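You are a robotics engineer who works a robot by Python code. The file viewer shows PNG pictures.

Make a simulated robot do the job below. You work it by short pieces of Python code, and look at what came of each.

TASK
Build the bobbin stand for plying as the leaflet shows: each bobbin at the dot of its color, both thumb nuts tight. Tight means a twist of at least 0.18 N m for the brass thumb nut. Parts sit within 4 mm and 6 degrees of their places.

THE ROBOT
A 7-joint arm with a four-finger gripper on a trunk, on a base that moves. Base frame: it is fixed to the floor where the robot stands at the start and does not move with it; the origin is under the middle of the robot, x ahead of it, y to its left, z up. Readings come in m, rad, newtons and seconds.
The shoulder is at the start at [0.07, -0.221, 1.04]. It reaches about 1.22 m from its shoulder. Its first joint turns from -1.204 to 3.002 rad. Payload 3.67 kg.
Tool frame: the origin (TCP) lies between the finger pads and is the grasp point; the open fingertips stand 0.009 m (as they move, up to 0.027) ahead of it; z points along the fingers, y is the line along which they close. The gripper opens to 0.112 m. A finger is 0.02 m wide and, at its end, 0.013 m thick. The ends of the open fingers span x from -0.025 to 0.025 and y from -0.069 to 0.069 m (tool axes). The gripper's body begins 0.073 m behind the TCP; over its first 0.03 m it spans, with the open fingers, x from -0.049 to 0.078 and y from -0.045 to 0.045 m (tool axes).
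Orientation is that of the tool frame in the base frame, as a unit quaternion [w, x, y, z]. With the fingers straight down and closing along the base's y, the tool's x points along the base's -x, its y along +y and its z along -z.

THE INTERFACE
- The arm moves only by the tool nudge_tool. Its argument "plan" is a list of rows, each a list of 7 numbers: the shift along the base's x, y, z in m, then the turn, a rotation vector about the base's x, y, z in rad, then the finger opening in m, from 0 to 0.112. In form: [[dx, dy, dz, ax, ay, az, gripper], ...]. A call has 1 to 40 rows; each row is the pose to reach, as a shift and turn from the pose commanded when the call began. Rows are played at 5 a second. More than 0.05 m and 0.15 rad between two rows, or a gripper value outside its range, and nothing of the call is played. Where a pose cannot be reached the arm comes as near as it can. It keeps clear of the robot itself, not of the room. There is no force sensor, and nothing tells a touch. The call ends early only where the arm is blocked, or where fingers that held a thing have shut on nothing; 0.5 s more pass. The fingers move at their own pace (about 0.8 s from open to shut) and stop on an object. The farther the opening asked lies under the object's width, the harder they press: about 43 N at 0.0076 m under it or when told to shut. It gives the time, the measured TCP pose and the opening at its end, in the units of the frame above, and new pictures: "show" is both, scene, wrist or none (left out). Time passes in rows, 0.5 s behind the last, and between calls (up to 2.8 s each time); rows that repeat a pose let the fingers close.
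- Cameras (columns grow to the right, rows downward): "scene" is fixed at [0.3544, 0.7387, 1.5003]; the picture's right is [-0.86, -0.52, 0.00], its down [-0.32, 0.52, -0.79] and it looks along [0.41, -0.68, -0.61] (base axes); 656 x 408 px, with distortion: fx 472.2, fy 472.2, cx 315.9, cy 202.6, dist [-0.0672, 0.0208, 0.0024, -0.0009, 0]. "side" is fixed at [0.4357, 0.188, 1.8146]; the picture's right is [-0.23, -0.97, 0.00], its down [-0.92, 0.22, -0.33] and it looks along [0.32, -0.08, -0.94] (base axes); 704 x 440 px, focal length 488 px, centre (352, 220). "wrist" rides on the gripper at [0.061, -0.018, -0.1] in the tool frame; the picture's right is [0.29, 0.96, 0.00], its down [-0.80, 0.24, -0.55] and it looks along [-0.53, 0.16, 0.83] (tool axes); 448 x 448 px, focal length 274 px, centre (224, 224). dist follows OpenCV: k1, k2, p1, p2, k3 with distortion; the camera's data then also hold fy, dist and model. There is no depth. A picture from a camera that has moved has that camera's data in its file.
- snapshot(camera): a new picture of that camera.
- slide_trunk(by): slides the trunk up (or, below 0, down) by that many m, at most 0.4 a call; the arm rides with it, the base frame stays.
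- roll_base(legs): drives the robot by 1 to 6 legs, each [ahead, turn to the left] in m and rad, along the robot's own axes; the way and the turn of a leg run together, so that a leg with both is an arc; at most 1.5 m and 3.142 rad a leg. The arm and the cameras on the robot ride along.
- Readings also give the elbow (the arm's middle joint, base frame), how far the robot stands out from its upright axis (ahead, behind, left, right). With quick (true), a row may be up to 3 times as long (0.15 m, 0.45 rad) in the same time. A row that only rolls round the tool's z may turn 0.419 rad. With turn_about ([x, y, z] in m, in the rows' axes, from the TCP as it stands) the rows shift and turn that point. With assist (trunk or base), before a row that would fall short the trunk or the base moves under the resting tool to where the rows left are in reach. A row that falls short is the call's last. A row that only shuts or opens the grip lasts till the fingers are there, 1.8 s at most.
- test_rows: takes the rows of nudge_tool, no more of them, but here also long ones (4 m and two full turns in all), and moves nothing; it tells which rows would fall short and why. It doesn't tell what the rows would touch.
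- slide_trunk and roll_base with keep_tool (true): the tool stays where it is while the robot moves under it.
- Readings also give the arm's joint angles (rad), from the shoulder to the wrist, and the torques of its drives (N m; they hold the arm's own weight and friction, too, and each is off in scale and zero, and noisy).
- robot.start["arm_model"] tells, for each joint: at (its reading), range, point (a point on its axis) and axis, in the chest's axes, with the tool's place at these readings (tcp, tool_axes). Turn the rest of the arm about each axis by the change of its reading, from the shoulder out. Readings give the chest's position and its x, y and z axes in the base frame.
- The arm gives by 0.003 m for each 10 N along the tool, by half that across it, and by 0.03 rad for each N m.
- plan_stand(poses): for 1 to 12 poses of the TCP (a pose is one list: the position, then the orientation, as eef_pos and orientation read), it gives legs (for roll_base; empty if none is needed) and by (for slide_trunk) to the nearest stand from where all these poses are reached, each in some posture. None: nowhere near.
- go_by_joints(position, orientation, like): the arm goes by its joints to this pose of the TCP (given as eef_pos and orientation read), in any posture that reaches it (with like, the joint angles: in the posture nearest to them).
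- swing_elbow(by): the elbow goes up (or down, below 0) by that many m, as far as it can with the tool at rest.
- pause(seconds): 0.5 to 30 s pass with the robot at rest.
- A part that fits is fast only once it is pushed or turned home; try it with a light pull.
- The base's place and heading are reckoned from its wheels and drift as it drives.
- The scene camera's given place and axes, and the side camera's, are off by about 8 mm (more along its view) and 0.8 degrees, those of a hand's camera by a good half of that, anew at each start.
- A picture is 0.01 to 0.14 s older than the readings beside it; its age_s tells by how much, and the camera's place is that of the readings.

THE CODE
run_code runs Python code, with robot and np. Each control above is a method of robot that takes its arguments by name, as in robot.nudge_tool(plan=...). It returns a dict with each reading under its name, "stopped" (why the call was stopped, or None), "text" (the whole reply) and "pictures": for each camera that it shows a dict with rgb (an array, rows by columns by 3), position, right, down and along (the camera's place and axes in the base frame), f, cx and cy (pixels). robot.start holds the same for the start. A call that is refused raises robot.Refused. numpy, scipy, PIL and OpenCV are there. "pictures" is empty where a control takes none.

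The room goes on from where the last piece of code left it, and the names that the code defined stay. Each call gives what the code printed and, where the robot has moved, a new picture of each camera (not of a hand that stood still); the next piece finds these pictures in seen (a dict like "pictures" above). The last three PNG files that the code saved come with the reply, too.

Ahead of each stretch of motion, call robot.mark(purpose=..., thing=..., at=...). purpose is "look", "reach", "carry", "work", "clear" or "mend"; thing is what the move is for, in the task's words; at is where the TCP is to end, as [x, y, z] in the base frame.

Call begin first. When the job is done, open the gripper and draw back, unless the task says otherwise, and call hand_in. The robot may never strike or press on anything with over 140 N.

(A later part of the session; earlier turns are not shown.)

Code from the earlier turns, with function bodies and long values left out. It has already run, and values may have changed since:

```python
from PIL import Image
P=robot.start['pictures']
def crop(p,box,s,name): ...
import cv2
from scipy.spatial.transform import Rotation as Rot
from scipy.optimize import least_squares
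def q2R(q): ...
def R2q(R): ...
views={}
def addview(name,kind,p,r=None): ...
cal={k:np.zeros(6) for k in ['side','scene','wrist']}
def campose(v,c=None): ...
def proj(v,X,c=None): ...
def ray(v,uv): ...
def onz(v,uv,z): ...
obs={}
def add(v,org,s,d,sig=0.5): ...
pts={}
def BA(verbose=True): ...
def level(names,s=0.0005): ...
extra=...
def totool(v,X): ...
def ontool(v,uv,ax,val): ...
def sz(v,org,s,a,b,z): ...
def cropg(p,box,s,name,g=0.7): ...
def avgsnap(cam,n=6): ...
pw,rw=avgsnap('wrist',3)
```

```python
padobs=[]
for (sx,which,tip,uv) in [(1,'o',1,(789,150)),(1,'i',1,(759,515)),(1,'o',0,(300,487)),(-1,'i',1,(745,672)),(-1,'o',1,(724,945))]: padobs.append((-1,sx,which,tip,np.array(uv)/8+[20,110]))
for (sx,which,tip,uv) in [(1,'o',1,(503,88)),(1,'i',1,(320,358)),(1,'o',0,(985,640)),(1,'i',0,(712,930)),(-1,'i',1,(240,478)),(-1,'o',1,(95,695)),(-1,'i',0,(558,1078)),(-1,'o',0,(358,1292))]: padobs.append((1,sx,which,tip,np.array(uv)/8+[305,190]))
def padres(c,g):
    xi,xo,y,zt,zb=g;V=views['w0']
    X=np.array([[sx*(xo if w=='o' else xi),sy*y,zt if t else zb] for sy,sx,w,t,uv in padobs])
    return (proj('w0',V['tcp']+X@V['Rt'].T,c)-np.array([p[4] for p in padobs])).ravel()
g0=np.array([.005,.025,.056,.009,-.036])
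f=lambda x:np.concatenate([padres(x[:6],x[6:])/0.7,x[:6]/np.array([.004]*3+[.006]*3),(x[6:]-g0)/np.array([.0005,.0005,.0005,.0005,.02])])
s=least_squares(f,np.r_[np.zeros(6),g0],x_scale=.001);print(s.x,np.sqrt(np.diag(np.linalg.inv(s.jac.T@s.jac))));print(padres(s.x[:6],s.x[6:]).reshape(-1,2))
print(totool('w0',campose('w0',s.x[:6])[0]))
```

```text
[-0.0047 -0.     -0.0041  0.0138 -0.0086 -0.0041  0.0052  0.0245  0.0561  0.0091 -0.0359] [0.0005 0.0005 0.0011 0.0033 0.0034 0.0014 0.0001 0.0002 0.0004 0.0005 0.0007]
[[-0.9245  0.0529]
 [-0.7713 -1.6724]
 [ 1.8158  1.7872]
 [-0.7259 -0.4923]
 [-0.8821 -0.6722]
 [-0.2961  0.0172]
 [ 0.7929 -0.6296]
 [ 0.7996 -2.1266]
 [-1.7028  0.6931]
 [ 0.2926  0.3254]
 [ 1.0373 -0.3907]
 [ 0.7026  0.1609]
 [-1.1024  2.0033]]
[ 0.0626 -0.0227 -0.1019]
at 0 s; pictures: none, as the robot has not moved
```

```python
gfit=np.array([.0052,.0246,.056,.009,-.0359])
extra.append(lambda D,C: padres(C['wrist'],gfit)/1.5)
BA(['hR','hY','hB','r1t','nutA','lBL','red','w1'])
AM=robot.start['arm_model']; qa=np.array(AM['at']);rng=np.array(AM['range']);AP=np.array(AM['point']);AX=np.array(AM['axis']);AX/=np.linalg.norm(AX,axis=1)[:,None]
def fk(q):
    R=np.eye(3);t=np.zeros(3);Ps=[];As=[]
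    for i in range(7):
        Ps.append(R@AP[i]+t);As.append(R@AX[i])
        Ri=Rot.from_rotvec(AX[i]*(q[i]-qa[i])).as_matrix()
        t=t+R@(AP[i]-Ri@AP[i]);R=R@Ri
    return R@np.array(AM['tcp'])+t,R@np.array(AM['tool_axes']).T,np.array(Ps),np.array(As)
def Rz(a): return Rot.from_rotvec([0,0,a]).as_matrix()
RD=np.diag([-1.,1,-1])
def down(yaw): return Rz(yaw)@RD
def ik(p,R,base,q0=qa):
    bx,by,h,z=base;pc=Rz(-h)@(np.array(p)-[bx,by,z]);Rc=Rz(-h)@R
    def f(q):
        a,B,_,_=fk(q);return np.r_[(a-pc)*100,Rot.from_matrix(B@Rc.T).as_rotvec()*30,(q-q0)*np.array([.1]*6+[.01])]
    s=least_squares(f,q0,bounds=(rng[:,0],rng[:,1]));Ps=fk(s.x)[2]
    return s.x,np.linalg.norm(s.fun[:6]),Rz(h)@Ps[3]+[bx,by,z]
T=dict(r1=([.865,.48,.99],0),nutA=([.946,.393,.83],0),w3=([.627,.362,.835],0),hB=([.68,.055,1.1],0),red=([.93,-.157,.895],-1.47),red2=([.93,-.157,.895],1.67),nutB=([.69,-.19,.83],1.57),bar=([.79,.13,.84],1.63),bar2=([.79,.13,.84],-1.51),sR=([.674,-.014,.99],0))
print(robot.plan_stand(poses=[list(p)+R2q(down(y)) for p,y in T.values()])['text'])
for a,h in [(.2,1e-6),(.17,.3),(.15,.45),(.12,.6)]:
    b=(a/h*np.sin(h),a/h*(1-np.cos(h)),h,1.04);print(a,h,b)
    for k,(p,y) in T.items():
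        q,e,el=ik(p,down(y),b);print('  ',k,q.round(2),round(e,2),el.round(2))
print('table',onz('side',(188,367),.803),onz('side',(151,162),.803),onz('side',(474,81),.803),'wall',onz('side',(520,178),0),onz('side',(622,153),0), 'legs',onz('w0',(258,117),0),onz('w0',(78,76),0))
```

```text
cost 51.789491444258715 n 115
side [-0.0022 -0.0018  0.0016 -0.0062 -0.0047 -0.0045] [0.0037 0.0038 0.0055 0.0041 0.0037 0.0036]
scene [-0.0017 -0.003   0.0019  0.0092 -0.0099  0.0138] [0.0032 0.0026 0.005  0.0025 0.0037 0.0035]
wrist [-0.0055 -0.0011 -0.0039  0.0052 -0.003  -0.0027] [0.0005 0.0004 0.0003 0.0034 0.0037 0.0022]
hB [0.6685 0.0485 0.8349] [0.0034 0.0026 0.0038]
hR [0.6524 0.2023 0.835 ] [0.0031 0.0015 0.0038]
hY [0.6606 0.1257 0.835 ] [0.0033 0.002  0.0038]
lBL [0.8429 0.3253 0.8025] [0.0048 0.0018 0.0043]
nutA [0.948  0.3876 0.813 ] [0.0057 0.0022 0.0044]
r1t [0.848  0.4778 0.9566] [0.0044 0.0025 0.0029]
red [ 0.9327 -0.1641  0.888 ] [0.006  0.0046 0.0032]
w1 [0.7574 0.3645 0.8161] [0.0039 0.0016 0.0039]
legs: [[0.0, 0.588], [0.2704, 0.0], [0.0, -0.588]]
by: 0.0
0.2 1e-06 (np.float64(0.19999999999996668), np.float64(1.0000889005823411e-07), 1e-06, 1.04)
   r1 [ 1.85 -0.4   1.57  0.92  1.84  1.62 -1.81] 0.68 [0.72 0.02 1.17]
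   nutA [ 1.75 -0.28  1.3   1.    1.9   1.4  -1.92] 0.0 [ 0.75 -0.04  1.12]
   w3 [ 1.88 -0.2   1.39  1.79  1.83  1.27 -1.22] 0.0 [ 0.75 -0.08  1.19]
   hB [ 2.12  0.47  1.63  2.08  2.15  1.59 -1.51] 0.0 [ 0.68 -0.43  1.29]
   red [ 1.92  0.75  1.26  1.83  1.8   1.45 -0.64] 0.0 [ 0.65 -0.55  1.17]
   red2 [ 2.55 -0.29 -0.12  1.83  0.45 -0.78 -1.94] 0.0 [ 0.58 -0.08  1.43]
   nutB [ 2.72 -0.29 -0.06  2.42  0.8  -0.41 -2.26] 0.0 [ 0.51 -0.07  1.48]
   bar [ 1.61  0.31  1.57  1.98  1.57  1.58 -3.  ] 3.65 [ 0.78 -0.34  1.06]
   bar2 [ 1.86  0.29  1.31  1.94  1.78  1.31 -0.05] 0.0 [ 0.76 -0.34  1.18]
   sR [ 2.03  0.62  1.51  2.28  1.99  1.49 -1.51] 0.0 [ 0.67 -0.49  1.24]
0.17 0.3 (np.float64(0.16746145044142577), np.float64(0.025309322828823283), 0.3, 1.04)
   r1 [ 1.92  0.01  1.38  1.17  1.97  1.54 -1.72] 0.0 [0.76 0.01 1.21]
   nutA [ 1.77  0.16  1.27  1.25  1.85  1.38 -1.81] 0.0 [ 0.8  -0.06  1.13]
   w3 [ 1.86  0.18  1.33  1.95  1.77  1.29 -1.13] 0.0 [ 0.79 -0.07  1.18]
   hB [ 2.14  0.84  1.58  2.2   2.14  1.69 -1.45] 0.0 [ 0.71 -0.42  1.24]
   red [ 1.93  1.18  1.28  1.92  1.72  1.57 -0.65] 0.0 [ 0.65 -0.55  1.11]
   red2 [ 2.53 -0.09 -0.45  1.92  0.48 -0.75 -2.07] 0.0 [ 0.6  -0.04  1.45]
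   nutB [ 0.79  1.19  2.51  2.51  1.6   2.01 -3.  ] 8.93 [ 0.6  -0.57  0.91]
   bar [ 1.59  0.72  1.59  2.11  1.57  1.61 -3.  ] 3.01 [ 0.79 -0.34  1.05]
   bar2 [ 1.88  0.7   1.25  2.07  1.72  1.36 -0.01] 0.0 [ 0.78 -0.34  1.16]
   sR [ 2.06  1.03  1.48  2.39  1.98  1.61 -1.49] 0.0 [ 0.68 -0.49  1.18]
0.15 0.45 (np.float64(0.14498851137041008), np.float64(0.03318429921577437), 0.45, 1.04)
   r1 [ 1.92  0.22  1.35  1.26  1.94  1.54 -1.69] 0.0 [0.78 0.01 1.21]
   nutA [ 1.78  0.37  1.24  1.33  1.83  1.38 -1.78] 0.0 [ 0.81 -0.06  1.13]
   w3 [ 1.86  0.38  1.3   2.02  1.75  1.31 -1.11] 0.0 [ 0.8  -0.07  1.17]
   hB [ 2.16  1.03  1.57  2.23  2.13  1.77 -1.43] 0.0 [ 0.71 -0.41  1.21]
   red [ 1.91  1.39  1.34  1.93  1.67  1.65 -0.68] 0.0 [ 0.64 -0.54  1.08]
   red2 [ 2.52  0.01 -0.62  1.93  0.51 -0.75 -2.13] 0.0 [ 0.61 -0.02  1.45]
   nutB [ 0.66  1.45  2.57  2.51  1.59  1.84 -3.  ] 10.62 [ 0.59 -0.57  1.  ]
   bar [ 1.61  0.92  1.57  2.16  1.57  1.6  -3.  ] 3.36 [ 0.78 -0.34  1.05]
   bar2 [ 1.89  0.92  1.23  2.12  1.7   1.4  -0.02] 0.0 [ 0.77 -0.35  1.14]
   sR [ 2.06  1.24  1.49  2.41  1.97  1.71 -1.49] 0.0 [ 0.68 -0.49  1.13]
0.12 0.6 (np.float64(0.11292849467900708), np.float64(0.034932877018064336), 0.6, 1.04)
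   r1 [ 1.93  0.41  1.31  1.31  1.92  1.56 -1.68] 0.0 [0.78 0.01 1.21]
   nutA [ 1.8   0.57  1.22  1.37  1.81  1.39 -1.79] 0.0 [ 0.81 -0.06  1.13]
   w3 [ 1.87  0.58  1.26  2.07  1.73  1.33 -1.11] 0.0 [ 0.8  -0.07  1.16]
   hB [ 2.16  1.21  1.58  2.24  2.1   1.87 -1.43] 0.0 [ 0.71 -0.4   1.16]
   red [ 1.88  1.57  1.41  1.9   1.62  1.72 -0.74] 0.0 [ 0.62 -0.52  1.05]
   red2 [ 2.51  0.12 -0.78  1.9   0.53 -0.77 -2.19] 0.0 [0.61 0.   1.44]
   nutB [ 2.72  1.82  0.62  2.51  1.61  2.01 -3.  ] 12.21 [ 0.57 -0.54  0.93]
   bar [ 1.69  1.12  1.48  2.18  1.57  1.58 -3.  ] 4.38 [ 0.76 -0.34  1.07]
   bar2 [ 1.89  1.13  1.24  2.13  1.66  1.47 -0.06] 0.0 [ 0.75 -0.35  1.11]
   sR [ 2.05  1.44  1.53  2.41  1.94  1.81 -1.53] 0.0 [ 0.66 -0.48  1.09]
table [0.5522 0.5011 0.803 ] [1.0211 0.532  0.803 ] [ 1.0634 -0.2546  0.803 ] wall [ 1.0764 -0.6493  0.    ] [ 1.0891 -1.0965  0.    ] legs [0.5854 0.4682 0.    ] [ 0.6426 -0.2299  0.    ]
at 0 s; pictures: scene, wrist, side
```

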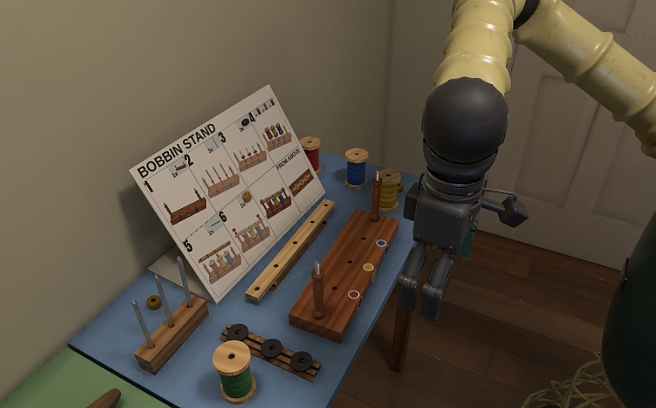

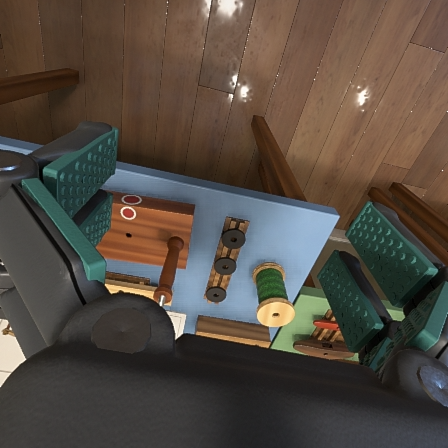

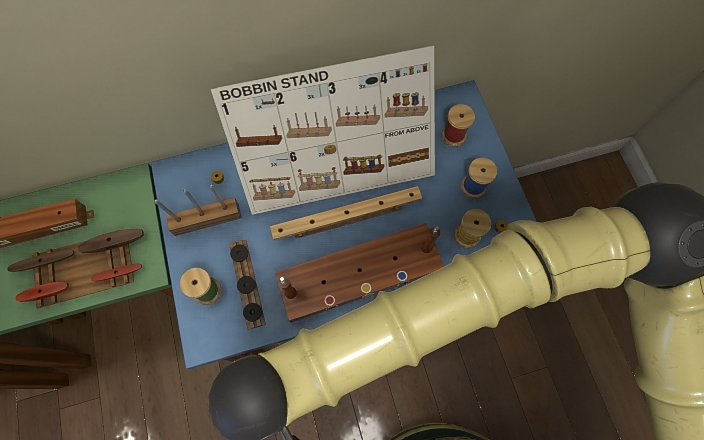

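```python
ps,_=avgsnap('scene',6)
cropg(ps,(456,230,656,408),5,'a.png',0.5)
cropg(P['side'],(200,340,704,440),2.5,'b.png',0.5)
for a,h,z in [(.12,.33,1.04),(.12,.33,1.16)]:
    b=(a/h*np.sin(h),a/h*(1-np.cos(h)),h,z);print(a,h,b)
    for k,(p,y) in T.items():
        if k in('red2','bar'):continue
        if k=='nutB': y=-1.57
        q,e,el=ik(p,down(y),b);print('  ',k,q.round(2),round(e,2),el.round(2))
```

```text
0.12 0.33 (np.float64(0.11783382850722485), np.float64(0.019620965989677448), 0.33, 1.04)
   r1 [ 1.9   0.01  1.36  1.04  1.96  1.57 -1.82] 0.0 [0.71 0.02 1.2 ]
   nutA [ 1.75  0.15  1.26  1.11  1.86  1.4  -1.91] 0.0 [ 0.76 -0.04  1.12]
   w3 [ 1.85  0.23  1.31  1.89  1.78  1.31 -1.22] 0.0 [ 0.75 -0.09  1.17]
   hB [ 2.14  0.86  1.54  2.12  2.09  1.71 -1.53] 0.0 [ 0.67 -0.42  1.24]
   red [ 1.93  1.15  1.26  1.8   1.72  1.56 -0.71] 0.0 [ 0.62 -0.53  1.12]
   nutB [ 1.83  1.49  1.33  2.39  1.6   1.57 -0.34] 0.0 [ 0.5  -0.63  1.05]
   bar2 [ 1.88  0.72  1.24  1.98  1.73  1.37 -0.1 ] 0.0 [ 0.73 -0.34  1.15]
   sR [ 2.05  1.05  1.44  2.3   1.94  1.63 -1.57] 0.0 [ 0.64 -0.49  1.17]
0.12 0.33 (np.float64(0.11783382850722485), np.float64(0.019620965989677448), 0.33, 1.16)
   r1 [ 1.79  0.02  1.3   1.1   1.89  1.44 -1.78] 0.0 [0.73 0.02 1.26]
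   nutA [ 1.63  0.13  1.21  1.08  1.8   1.29 -1.91] 0.0 [ 0.76 -0.03  1.18]
   w3 [ 1.73  0.2   1.19  1.87  1.63  1.2  -1.18] 0.0 [ 0.76 -0.07  1.23]
   hB [ 2.03  0.89  1.42  2.23  1.93  1.56 -1.5 ] 0.0 [ 0.68 -0.43  1.31]
   red [ 1.81  1.15  1.18  1.81  1.63  1.38 -0.7 ] 0.0 [ 0.63 -0.52  1.21]
   nutB [ 1.69  1.46  1.17  2.36  1.38  1.36 -0.32] 0.0 [ 0.51 -0.62  1.16]
   bar2 [ 1.75  0.69  1.14  1.96  1.59  1.23 -0.07] 0.0 [ 0.75 -0.32  1.22]
   sR [ 1.93  1.06  1.3   2.36  1.72  1.48 -1.54] 0.0 [ 0.65 -0.49  1.25]
at 0 s; pictures: a.png, b.png
```

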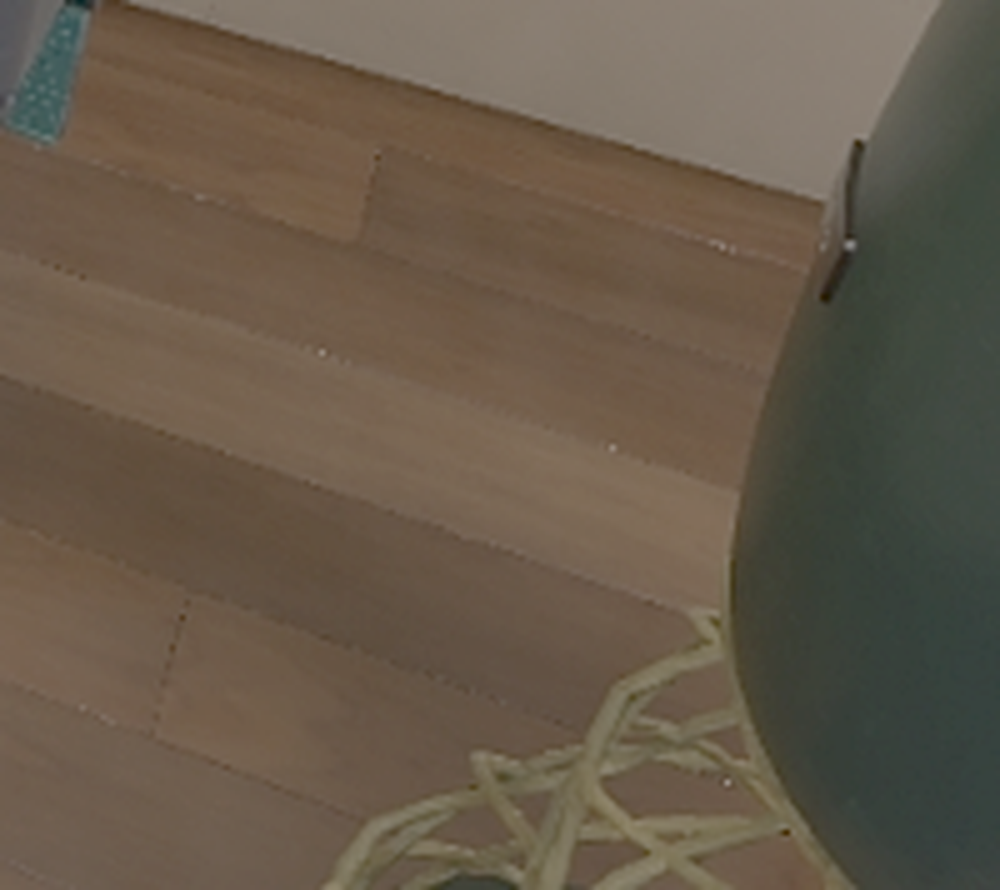

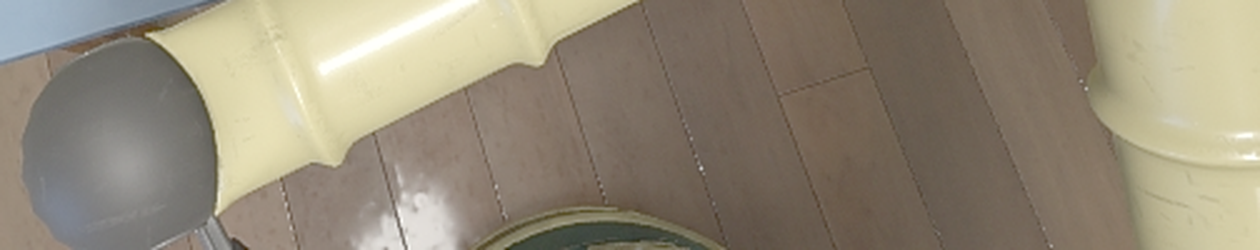

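```python
robot.mark(purpose='reach',thing='rods in the rack',at=[0.45,0.446,1.059])
r=robot.roll_base(legs=[[0.12,0.33]])
print(r['text'])
```

```text
clock: 1.9
eef_pos: [0.4485, 0.4437, 1.059]
orientation: [0.0, -0.165, 0.986, 0.0]
width: 0.1119
joint angles: [2.086, -0.007, 1.614, 1.785, 2.082, 1.499, -1.356]
joint torques: [43.59, 9.47, 12.49, -7.92, 0.03, 0.02, 0.0]
elbow: [0.668, 0.0202, 1.2981]
trunk travel left (down, up): [-0.488, 0.352]
robot x, y, heading: [0.117, 0.0198, 0.329]
stands out: [0.61, 0.28, 0.373, 0.3]
chest position: [0.1179, 0.0197, 1.0394]
chest axes: [[0.9458, 0.3248, 0.0], [-0.3248, 0.9458, 0.0003], [0.0001, -0.0003, 1.0]]
at 2 s; pictures: scene, wrist, side
```

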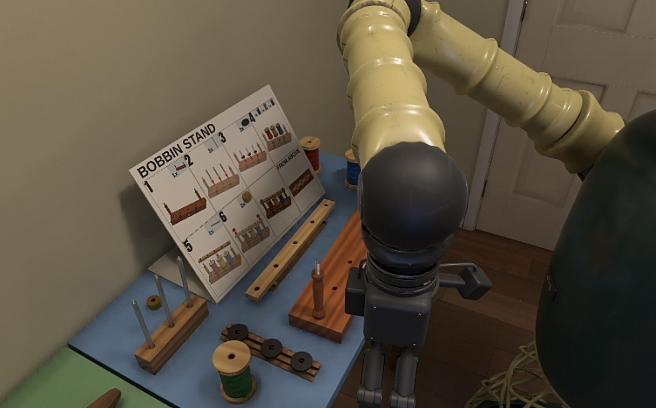

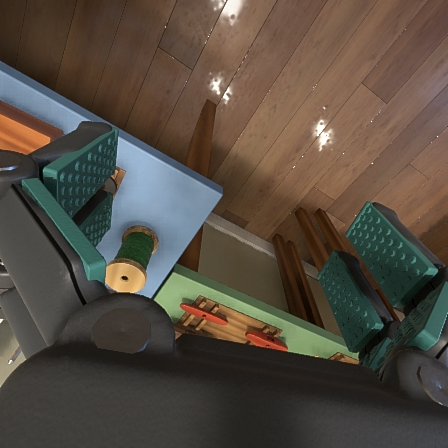

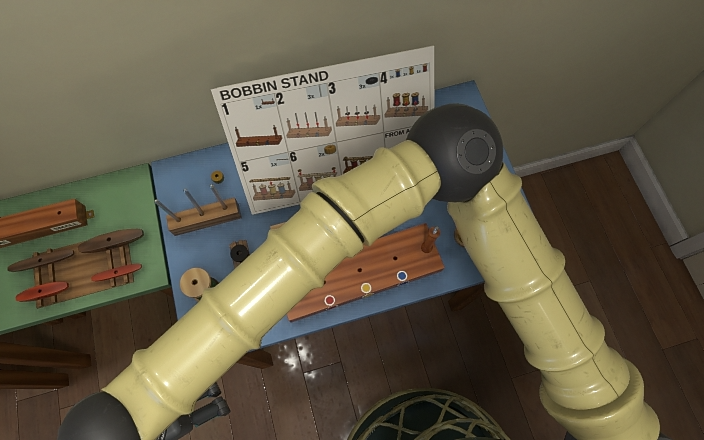

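```python
from scipy.interpolate import PchipInterpolator
S=dict(p=np.array(r['eef_pos']),R=q2R(r['orientation']),g=0.112,r=r,n=0)
addview('w1','wrist',seen['wrist'],r)
LOG=[]
def mkrows(wps,v=0.04,w=0.12,ease=True,corner=2):
    # wps: list of (pos,R,grip[,speed]); None keeps the last
    p,R,g=S['p'],S['R'],S['g'];seg=[]
    for wp in wps:
        p2=p if wp[0] is None else np.array(wp[0],float);R2=R if wp[1] is None else wp[1];g2=g if wp[2] is None else wp[2]
        vv=wp[3] if len(wp)>3 else v
        rv=Rot.from_matrix(R2@R.T).as_rotvec()
        seg.append((max(np.linalg.norm(p2-p)/vv,np.linalg.norm(rv)/w,0.5),p,p2,R,rv,g,g2));p,R,g=p2,R2,g2
    Tt=sum(s[0] for s in seg);n=int(np.ceil(Tt-1e-6))
    if ease and n>=3: wts=np.r_[0.5,np.ones(n-1),0.5]
    else: wts=np.ones(n)
    ts=np.cumsum(wts)/wts.sum()*Tt;out=[]
    for t in ts:
        for s in seg:
            if t<=s[0]+1e-9: break
            t-=s[0]
        a=min(t/s[0],1);out.append([s[1]+a*(s[2]-s[1]),Rot.from_rotvec(a*s[4]).as_matrix()@s[3],s[5]+a*(s[6]-s[5])])
    return out
def torows(out): return [list(map(float,np.r_[p-S['p'],Rot.from_matrix(R@S['R'].T).as_rotvec(),min(max(g,0),.112)])) for p,R,g in out]
def play(out,name=None,quiet=False):
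    r=robot.nudge_tool(plan=torows(out),**({'show':'wrist'} if name else {}))
    S['p'],S['R'],S['g']=np.array(out[-1][0]),out[-1][1],out[-1][2];S['r']=r
    e=np.array(r['eef_pos'])-S['p'];er=Rot.from_matrix(q2R(r['orientation'])@S['R'].T).as_rotvec()
    LOG.append((S['p'].copy(),S['R'].copy(),r))
    print(name or '',len(out),'rows t',r['clock'],'cmd',S['p'],'err mm',(e*1e3).round(1),'mrad',(er*1e3).round(0),'w',r['width'],'stopped',r['stopped'])
    if not quiet: print('   q',r['joint angles'],'tau',r['joint torques'],'elbow',r['elbow'])
    if r['stopped'] or 'short' in r['text']: print(r['text']); raise RuntimeError('stopped')
    if name: addview(name,'wrist',r['pictures']['wrist'],r);views[name]['cmd']=(S['p'].copy(),S['R'].copy())
    return r
def go(wps,name=None,**k): return play(mkrows(wps,**k),name)
print(robot.test_rows(plan=torows(mkrows([([.76,.41,1.05],down(0),.09),([.87,.372,1.01],None,.03),([.87,.372,.94],None,.03)])))['text'])
robot.mark(purpose='reach',thing='first rod',at=[0.871,0.372,0.94])
r=go([([.76,.405,1.045],down(0),.09)],'w2');print(r['text'])
crop(views['w2']['p'],(60,20,380,360),3.5,'a.png')
```

```text
every row is in reach
w2 9 rows t 4.1 cmd [0.76  0.405 1.045] err mm [ 0.  -0.7 -0.2] mrad [2. 2. 6.] w 0.0909 stopped None
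   q [1.986, 0.197, 1.454, 1.459, 1.979, 1.587, -1.574] tau [56.18, 3.15, 12.34, -6.65, -0.17, -0.14, 0.01] elbow [0.7227, -0.0775, 1.2447]
clock: 4.1
eef_pos: [0.76, 0.4043, 1.0448]
orientation: [-0.001, -0.003, 1.0, 0.001]
width: 0.0909
joint angles: [1.986, 0.197, 1.454, 1.459, 1.979, 1.587, -1.574]
joint torques: [56.18, 3.15, 12.34, -6.65, -0.17, -0.14, 0.01]
elbow: [0.7227, -0.0775, 1.2447]
joints allow a turn about the tool's z of: [5.061, -1.396]
trunk travel left (down, up): [-0.488, 0.352]
robot x, y, heading: [0.1166, 0.0197, 0.329]
stands out: [0.785, 0.28, 0.3, 0.367]
chest position: [0.1176, 0.0198, 1.0394]
chest axes: [[0.9458, 0.3249, -0.0001], [-0.3249, 0.9458, 0.0001], [0.0002, 0.0, 1.0]]
at 4 s; pictures: scene, wrist, side, a.png
```

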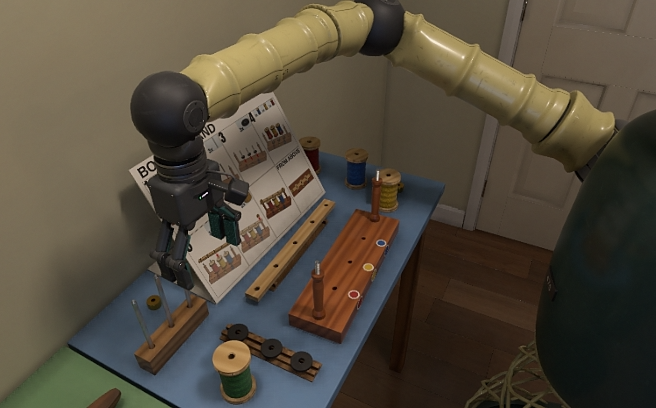

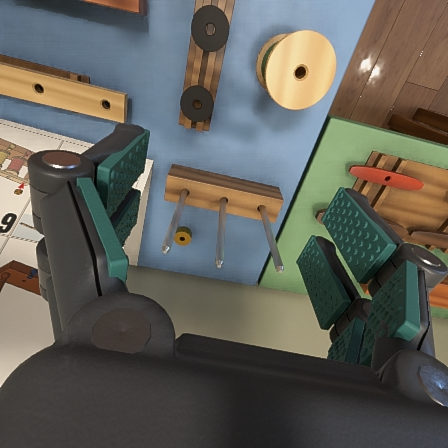

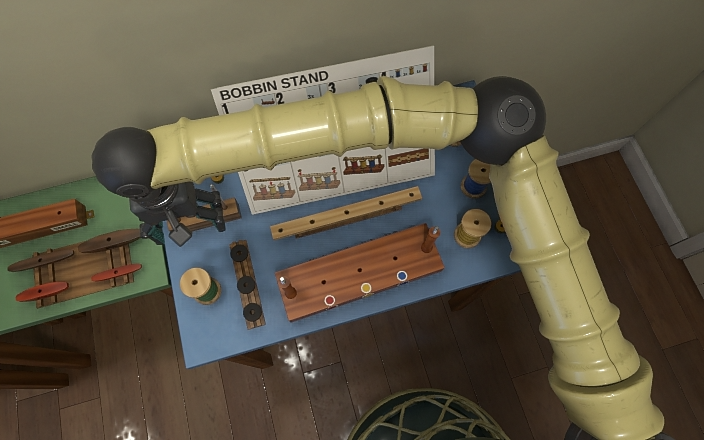

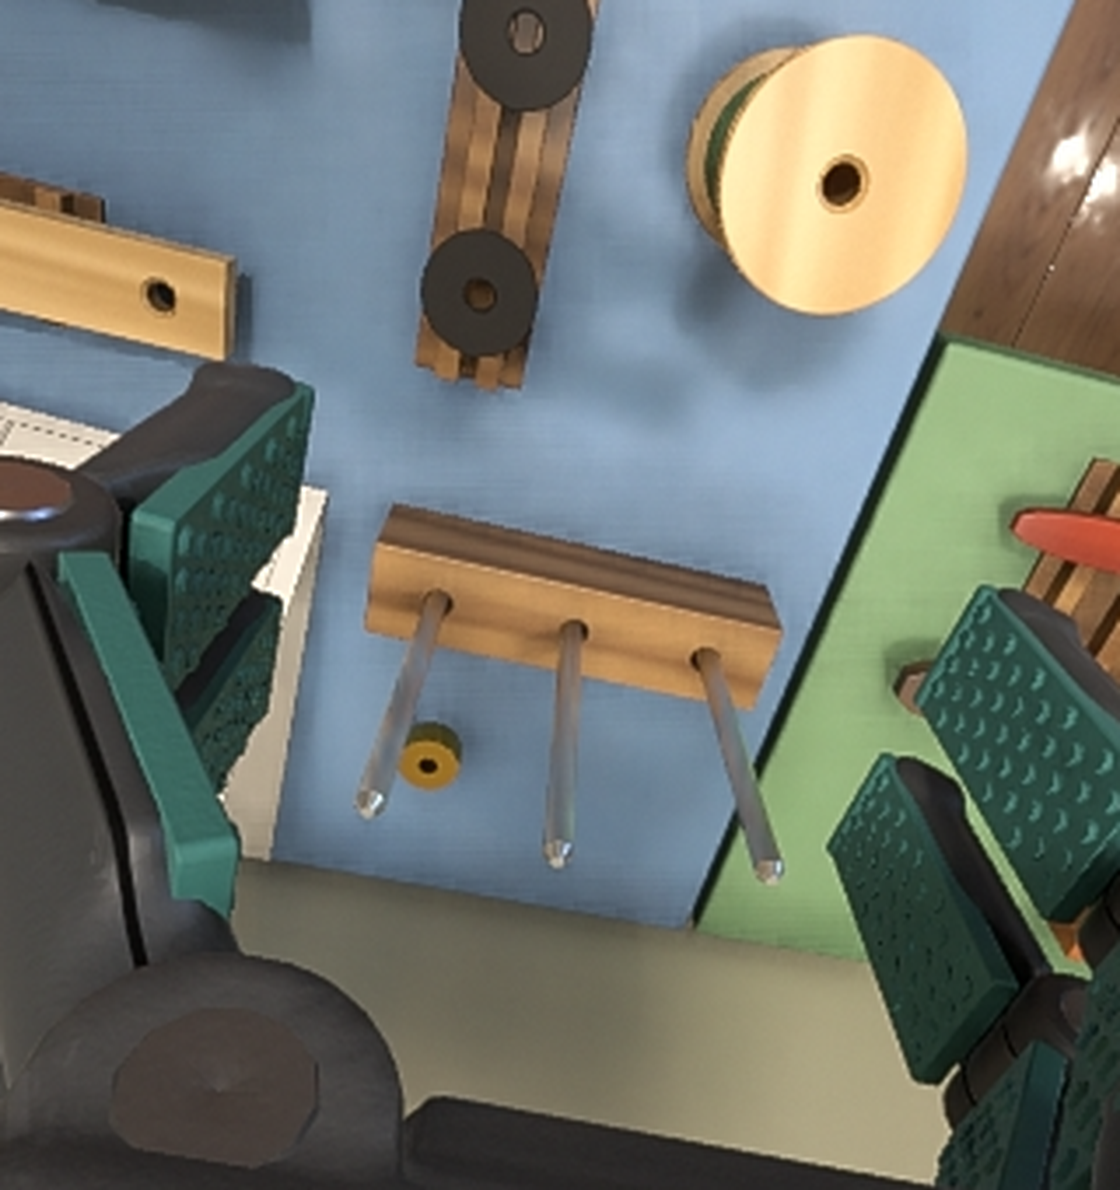

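```python
def campose(v,c=None):
    V=views[v]; c=cal[V['kind']] if c is None else c
    pos,R=V['pos']+V['R']@c[:3], V['R']@Rot.from_rotvec(c[3:6]).as_matrix()
    d=c[6:12] if len(c)>6 else V.get('d')
    if d is not None:
        Rd=Rot.from_rotvec(d[3:]).as_matrix();pos=V['tcp']+d[:3]+Rd@(pos-V['tcp']);R=Rd@R
    return pos,R
def toolpose(v):
    V=views[v];d=V.get('d',np.zeros(6));return V['tcp']+d[:3],Rot.from_rotvec(d[3:]).as_matrix()@V['Rt']
def totool(v,X):
    p,R=toolpose(v);return (np.asarray(X)-p)@R
def fromtool(v,X):
    p,R=toolpose(v);return p+np.asarray(X)@R.T
def ontool(v,uv,ax,val):
    o,d=ray(v,uv);o=totool(v,o);d=d@toolpose(v)[1];return o+d*(val-o[ax])/d[ax]
for v in ['w0','w1','w2']:
    V=views[v];print(v,(V['pos']-V['tcp'])@V['Rt'],Rot.from_matrix(V['Rt'].T@V['R']).as_rotvec())
extra[-1]=lambda D,C: padres(np.r_[C['wrist'],np.zeros(6)],gfit)/1.5
views['w0']['sig']=np.array([.004,.004,.0007,.002,.002,.008])
SIG=np.array([.0007]*3+[.002]*3)
def BA(verbose=True):
    from collections import Counter
    cnt=Counter(k for v,k in obs);names=sorted(k for k in cnt if cnt[k]>=2)
    for n in names:
        if n not in pts:
            A=np.zeros((3,3));b=np.zeros(3)
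            for (v,k),(uv,s) in obs.items():
                if k==n:
                    o,d=ray(v,uv);M=np.eye(3)-np.outer(d,d);A+=M;b+=M@o
            pts[n]=np.linalg.solve(A,b)
    kinds=['side','scene','wrist'];idx={n:i for i,n in enumerate(names)};byv={}
    for (v,k),(uv,s) in obs.items():
        if k in idx: byv.setdefault(v,[]).append((idx[k],uv,s,k))
    wv=[v for v in byv if views[v]['kind']=='wrist'];N=18+3*len(names)
    arr={v:([l[0] for l in L],np.array([l[1] for l in L]),np.array([l[2] for l in L])[:,None]) for v,L in byv.items()}
    x0=np.concatenate([cal[k] for k in kinds]+[pts[n] for n in names]+[views[v].get('d',np.zeros(6)) for v in wv])
    def f(x):
        C={k:x[6*i:6*i+6] for i,k in enumerate(kinds)};X=x[18:N].reshape(-1,3);Dv=dict(zip(wv,x[N:].reshape(-1,6)));r=[]
        for v,(I,U,Sg) in arr.items():
            c=C[views[v]['kind']]
            if v in Dv: c=np.r_[c,Dv[v]];r.append(Dv[v]/views[v].get('sig',SIG))
            r.append(((proj(v,X[I],c)-U)/Sg).ravel())
        for k in kinds: r.append(C[k]/((0.55 if k=='wrist' else 1)*np.array([.005,.005,.008,.008,.008,.008])))
        D={n:X[idx[n]] for n in names}
        for e in extra: r.append(np.atleast_1d(e(D,C)).ravel())
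        return np.concatenate(r)
    x=x0
    for it in range(3):
        r0=f(x);J=np.array([(f(x+1e-6*e)-r0)/1e-6 for e in np.eye(len(x))]).T
        cov=np.linalg.inv(J.T@J);dx=cov@J.T@r0;x=x-dx
        if abs(dx).max()<2e-3: break
    sd=np.sqrt(np.diag(cov));r0=f(x)
    for i,k in enumerate(kinds): cal[k]=x[6*i:6*i+6]
    for n in names: pts[n]=x[18+3*idx[n]:21+3*idx[n]]
    for v,d in zip(wv,x[N:].reshape(-1,6)): views[v]['d']=d
    print('cost',r0@r0,'n',len(r0)-len(x0),'wrist',cal['wrist'],sd[12:18])
    for v in wv[-3:]: print(' d',v,(views[v]['d']*1e3).round(1))
    for v,L in byv.items():
        for l in L:
            e=proj(v,pts[l[3]])-l[1]
            if np.linalg.norm(e)>2.5*l[2]: print('  big',v,l[3],e)
    for n in names:
        if verbose is True or n in verbose: print(n,pts[n],sd[18+3*idx[n]:21+3*idx[n]])
add('w2',(60,20),3.5,dict(w2=(526,33),w1=(480,293),green=(844,183),b1=(160,296),lBL=(328,491),kNR=(376,542),kNL=(781,630),kFL=(753,709),r3b=(438,603),r2b=(574,632),r1b=(705,660),r3t=(369,808),r2t=(557,859),r1t=(770,875),nutA=(428,766)))
add('w2',(0,0),1,dict(b2=(38.7,88.7)),0.8)
add('w1',(0,0),1,dict(green=(124.5,278.5)),0.8)
BA(['r1t','r2t','r3t','r1b','r2b','r3b','hB','hR','lBL','w1','nutA'])
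print('rod d',np.linalg.norm(pts['r2t']-campose('w2')[0])*(28/3.5)/273.5)
```

```text
w0 [ 0.0617 -0.0175 -0.0985] [-0.5056 -0.3743  1.2431]
w1 [ 0.0607 -0.0164 -0.0995] [-0.5033 -0.3738  1.2424]
w2 [ 0.0624 -0.0173 -0.0988] [-0.504  -0.3752  1.2404]
cost 62.499861924055345 n 149 wrist [-0.0054 -0.0011 -0.0039  0.0054 -0.0038 -0.0022] [0.0004 0.0003 0.0003 0.0027 0.003  0.002 ]
 d w0 [ 0.4  1.5  0.1  0.3 -0.3  2.8]
 d w2 [-0.1 -0.  -0.2 -0.   0.5 -0.7]
 d w1 [-0.  -0.  -0.  -0.1  0.1 -0.1]
hB [0.6707 0.0495 0.834 ] [0.0017 0.0022 0.0021]
hR [0.654  0.2039 0.834 ] [0.0014 0.0014 0.0021]
lBL [0.8445 0.3284 0.802 ] [0.0018 0.0012 0.0027]
nutA [0.9502 0.391  0.8126] [0.0025 0.0013 0.0029]
r1b [0.8533 0.4783 0.837 ] [0.0016 0.0013 0.0021]
r1t [0.8492 0.481  0.9567] [0.0015 0.0012 0.0016]
r2b [0.8564 0.4287 0.8369] [0.0016 0.0011 0.0021]
r2t [0.8601 0.4252 0.9568] [0.0016 0.001  0.0016]
r3b [0.8593 0.3785 0.8369] [0.0017 0.0011 0.0021]
r3t [0.8578 0.3749 0.9568] [0.0016 0.0009 0.0016]
w1 [0.7587 0.367  0.8151] [0.0013 0.001  0.0021]
rod d 0.007435667647750013
at 4 s; pictures: none, as the robot has not moved
```

```python
def camintool():
    V=views['w0'];p,R=campose('w0',np.r_[cal['wrist'],np.zeros(6)]);return (p-V['tcp'])@V['Rt'],V['Rt'].T@R
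def toolpose(v):
    p,R=campose(v);a,B=camintool();Rt=R@B.T;return p-Rt@a,Rt
def show(v,box,s,name,marks=(),g=1.0):
    a=views[v]['p']['rgb'];a=(255*(a/255.)**g).astype(np.uint8)
    im=np.array(Image.fromarray(a).crop(box).resize((int((box[2]-box[0])*s),int((box[3]-box[1])*s)),Image.BICUBIC))
    for X in marks:
        u=(proj(v,X)-box[:2])*s
        for w in np.atleast_2d(u): cv2.circle(im,(int(round(w[0])),int(round(w[1]))),2 if u.ndim==1 else 1,(255,0,255),-1)
    Image.fromarray(im).save(name)
def circ(c,rad,n=24,R=np.eye(3)):
    a=np.linspace(0,2*np.pi,n,endpoint=False);return np.asarray(c)+rad*np.c_[np.cos(a),np.sin(a),0*a]@R.T
def off(v):
    p,R=toolpose(v);cp,cR=views[v]['cmd'];print(v,'cam-tool minus cmd',((p-cp)*1e3).round(1),(Rot.from_matrix(R@cR.T).as_rotvec()*1e3).round(1))
r=go([([.865,.378,1.01],None,.035),([.873,.377,.995],None,.03)],'w3')
off('w2');off('w3')
show('w3',(130,20,370,300),4,'a.png',[pts[k] for k in ['r3t','r3b','r2t','r2b','r1b','kNR','kNL','kFL','lBL','nutA']])
```

```text
w3 5 rows t 5.5 cmd [0.873 0.377 0.995] err mm [-0.2  0.3  0.9] mrad [-2. -2. -6.] w 0.0295 stopped None
   q [1.908, 0.225, 1.398, 1.295, 1.909, 1.574, -1.766] tau [59.41, 4.41, 12.6, -6.11, -0.21, 0.02, -0.08] elbow [0.7444, -0.0878, 1.2046]
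w2 cam-tool minus cmd [-0.7 -0.7 -0.1] [-0.3  2.3  7.5]
w3 cam-tool minus cmd [-0.5 -0.1  0.5] [-4.6 -2.9 -1.6]
at 5 s; pictures: scene, wrist, side, a.png
```

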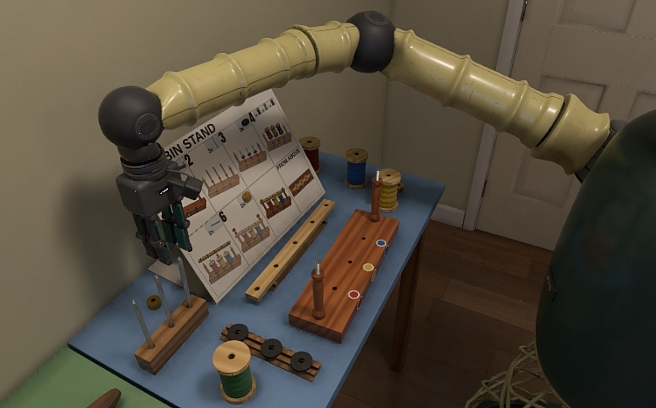

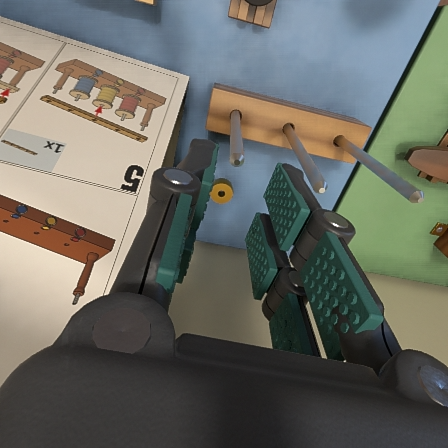

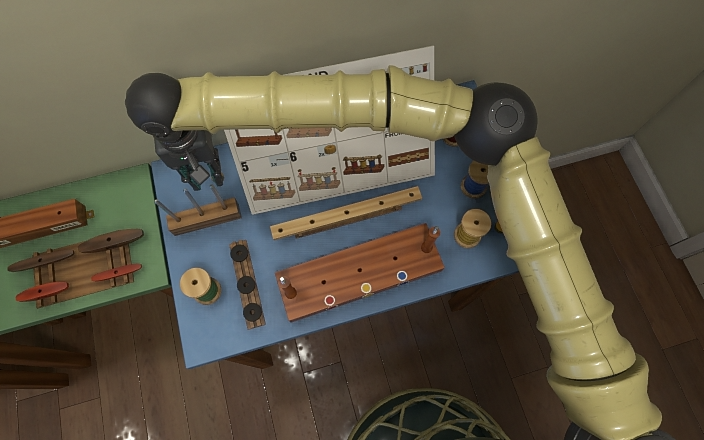

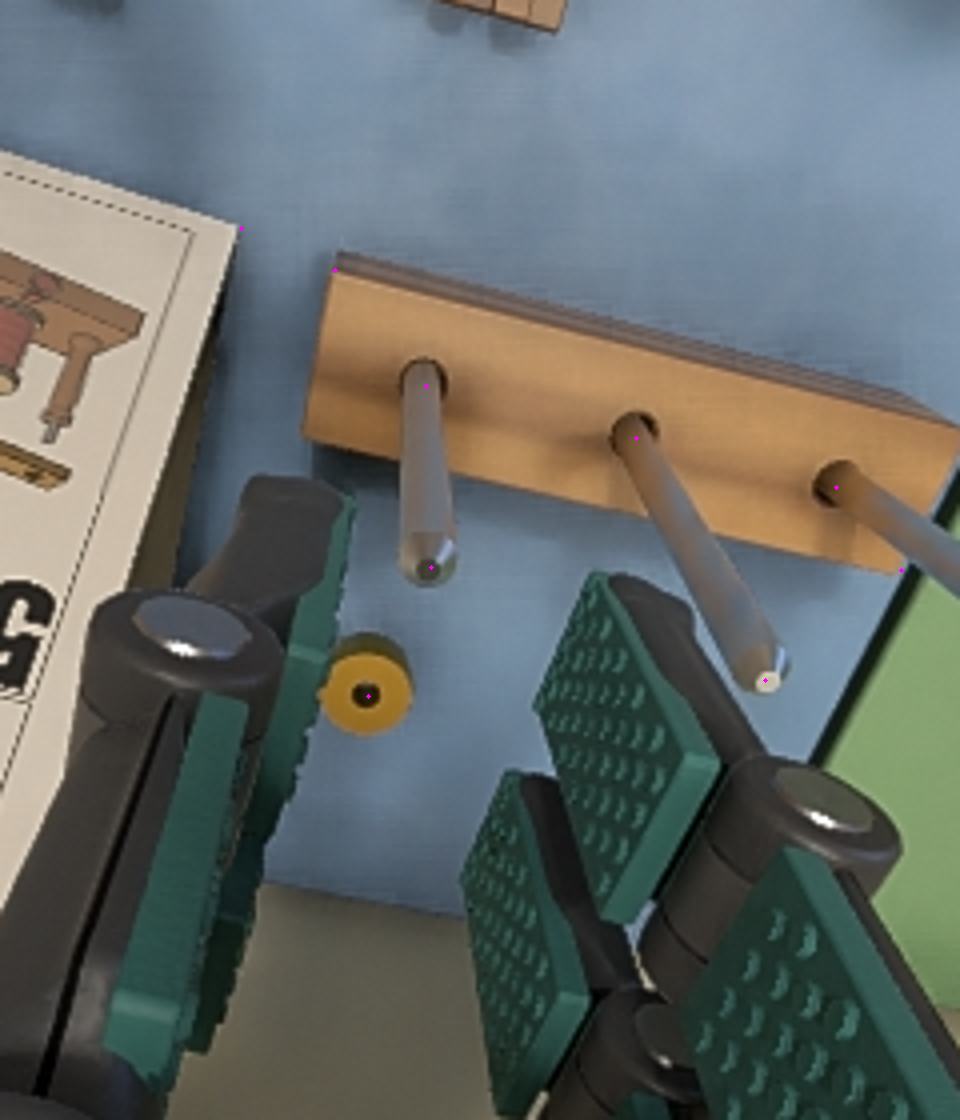

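```python
add('w3',(130,20),4,dict(r3t=(428,571),r3b=(423.5,382),r2t=(768,682),r2b=(635,435),r1b=(837,485),kNR=(333,270),kFL=(900,572),lBL=(239,227),nutA=(366.5,695)),0.4)
BA(['r1t','r2t','r3t','r1b','r2b','r3b','nutA'])
print('rod d',((pts['r3t']-campose('w3')[0])@campose('w3')[1][:,2]+.004)*(56/4)/273.5, totool('w3',pts['r3t']))
r=go([([.8732,.3778,.94],None,None)],v=.03)
r=go([(None,None,0.0)],'w4');off('w4')
show('w4',(130,20,370,330),4,'a.png',[pts['r3b'],fromtool('w4',[[.015,0,z] for z in np.arange(-.02,.11,.01)])])
```

```text
cost 68.40360080370715 n 167 wrist [-0.0054 -0.0012 -0.0039  0.0042 -0.0044 -0.0022] [0.0004 0.0003 0.0003 0.0025 0.0027 0.002 ]
 d w2 [-0.1 -0.1  0.1 -0.5  0.8 -0.8]
 d w1 [ 0.  -0.1 -0.  -0.1  0.  -0.2]
 d w3 [-0.   0.1 -0.3  0.6 -0.7 -0. ]
nutA [0.9501 0.3906 0.8132] [0.0016 0.0009 0.0024]
r1b [0.8531 0.4781 0.8377] [0.001  0.001  0.0016]
r1t [0.8492 0.4808 0.9573] [0.001  0.0009 0.0012]
r2b [0.8561 0.4282 0.8375] [0.001  0.0009 0.0016]
r2t [0.8599 0.4252 0.9575] [0.0009 0.0008 0.0012]
r3b [0.859  0.378  0.8375] [0.001  0.0008 0.0016]
r3t [0.8581 0.3747 0.9572] [0.0009 0.0006 0.0012]
rod d 0.0076289102213985905 [ 0.0145 -0.0022  0.038 ]
 2 rows t 6.4 cmd [0.8732 0.3778 0.94  ] err mm [ 0.7 -2.1 -0.1] mrad [-2. -2. -6.] w 0.0295 stopped None
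   q [1.861, 0.234, 1.367, 1.332, 1.871, 1.511, -1.745] tau [59.86, 3.65, 12.58, -6.09, 0.25, 0.15, -0.1] elbow [0.7522, -0.0873, 1.1788]
w4 1 rows t 7.2 cmd [0.8732 0.3778 0.94  ] err mm [ 1.2 -2.2 -0.6] mrad [-2. -2. -6.] w 0.0082 stopped None
   q [1.859, 0.234, 1.367, 1.332, 1.871, 1.511, -1.747] tau [62.42, 1.78, 12.36, -5.9, 0.09, 0.13, -0.15] elbow [0.7522, -0.0873, 1.1788]
w4 cam-tool minus cmd [ 0.1 -0.6  0.3] [-3.8 -2.5 -2.6]
at 7 s; pictures: scene, wrist, side, a.png
```

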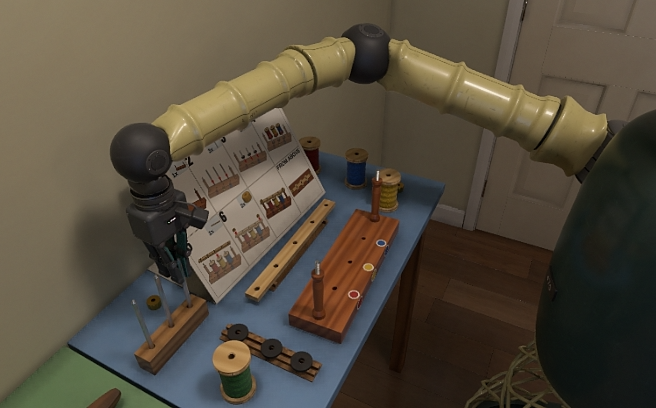

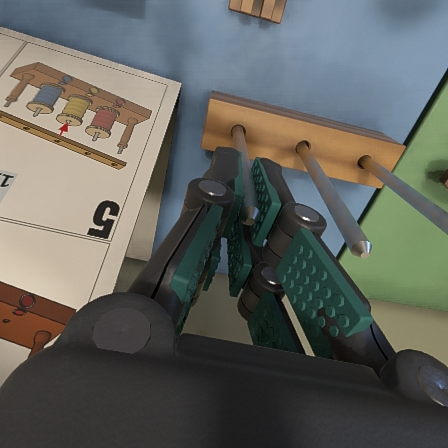

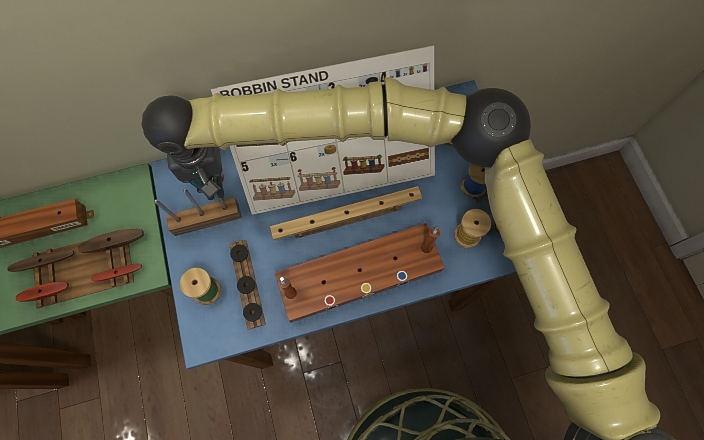

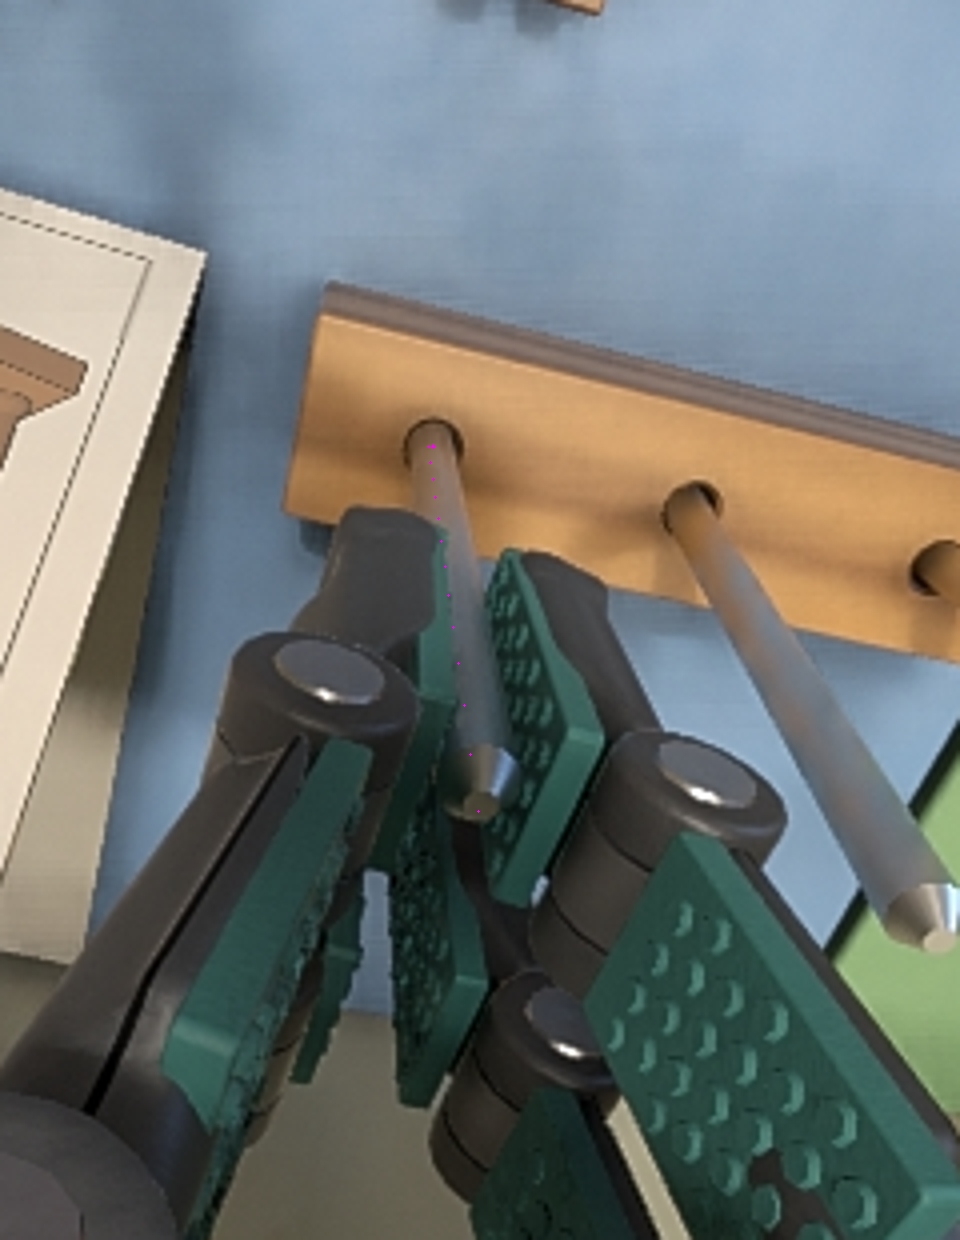

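```python
add('w4',(130,20),4,dict(r3b=(434,447),r2t=(938,938),r2b=(692,509),kNR=(320,314),lBL=(207,252)),0.4)
add('w4',(0,0),1,dict(kNL=(404,145.5)),0.8)
robot.mark(purpose='carry',thing='first rod to the hole at the blue dot',at=[0.686,0.0495,0.945])
r=go([([.8735,.3778,.985],None,None,.025),([.86,.36,1.005],None,None),([.695,.065,1.005],None,None),([.6857,.0495,.99],None,None)],'w5');off('w5')
show('w5',(100,0,448,230),3.5,'a.png',[pts[k] for k in ['hB','hY','hR','dB','dY','cFR','b3','b4','b5']]+[fromtool('w5',[[.015,0,z] for z in np.arange(-.02,.14,.01)])])
```

```text
w5 13 rows t 10.4 cmd [0.6857 0.0495 0.99  ] err mm [ 0.2 -0.8  0.1] mrad [-2. -2. -6.] w 0.0082 stopped None
   q [2.07, 0.902, 1.396, 2.222, 1.944, 1.566, -1.515] tau [36.42, -10.01, 10.71, -7.12, -0.03, 0.15, 0.03] elbow [0.6746, -0.4298, 1.1995]
w5 cam-tool minus cmd [-0.1 -0.5 -0.2] [-5.6 -3.6 -3.2]
at 10 s; pictures: scene, wrist, side, a.png
```

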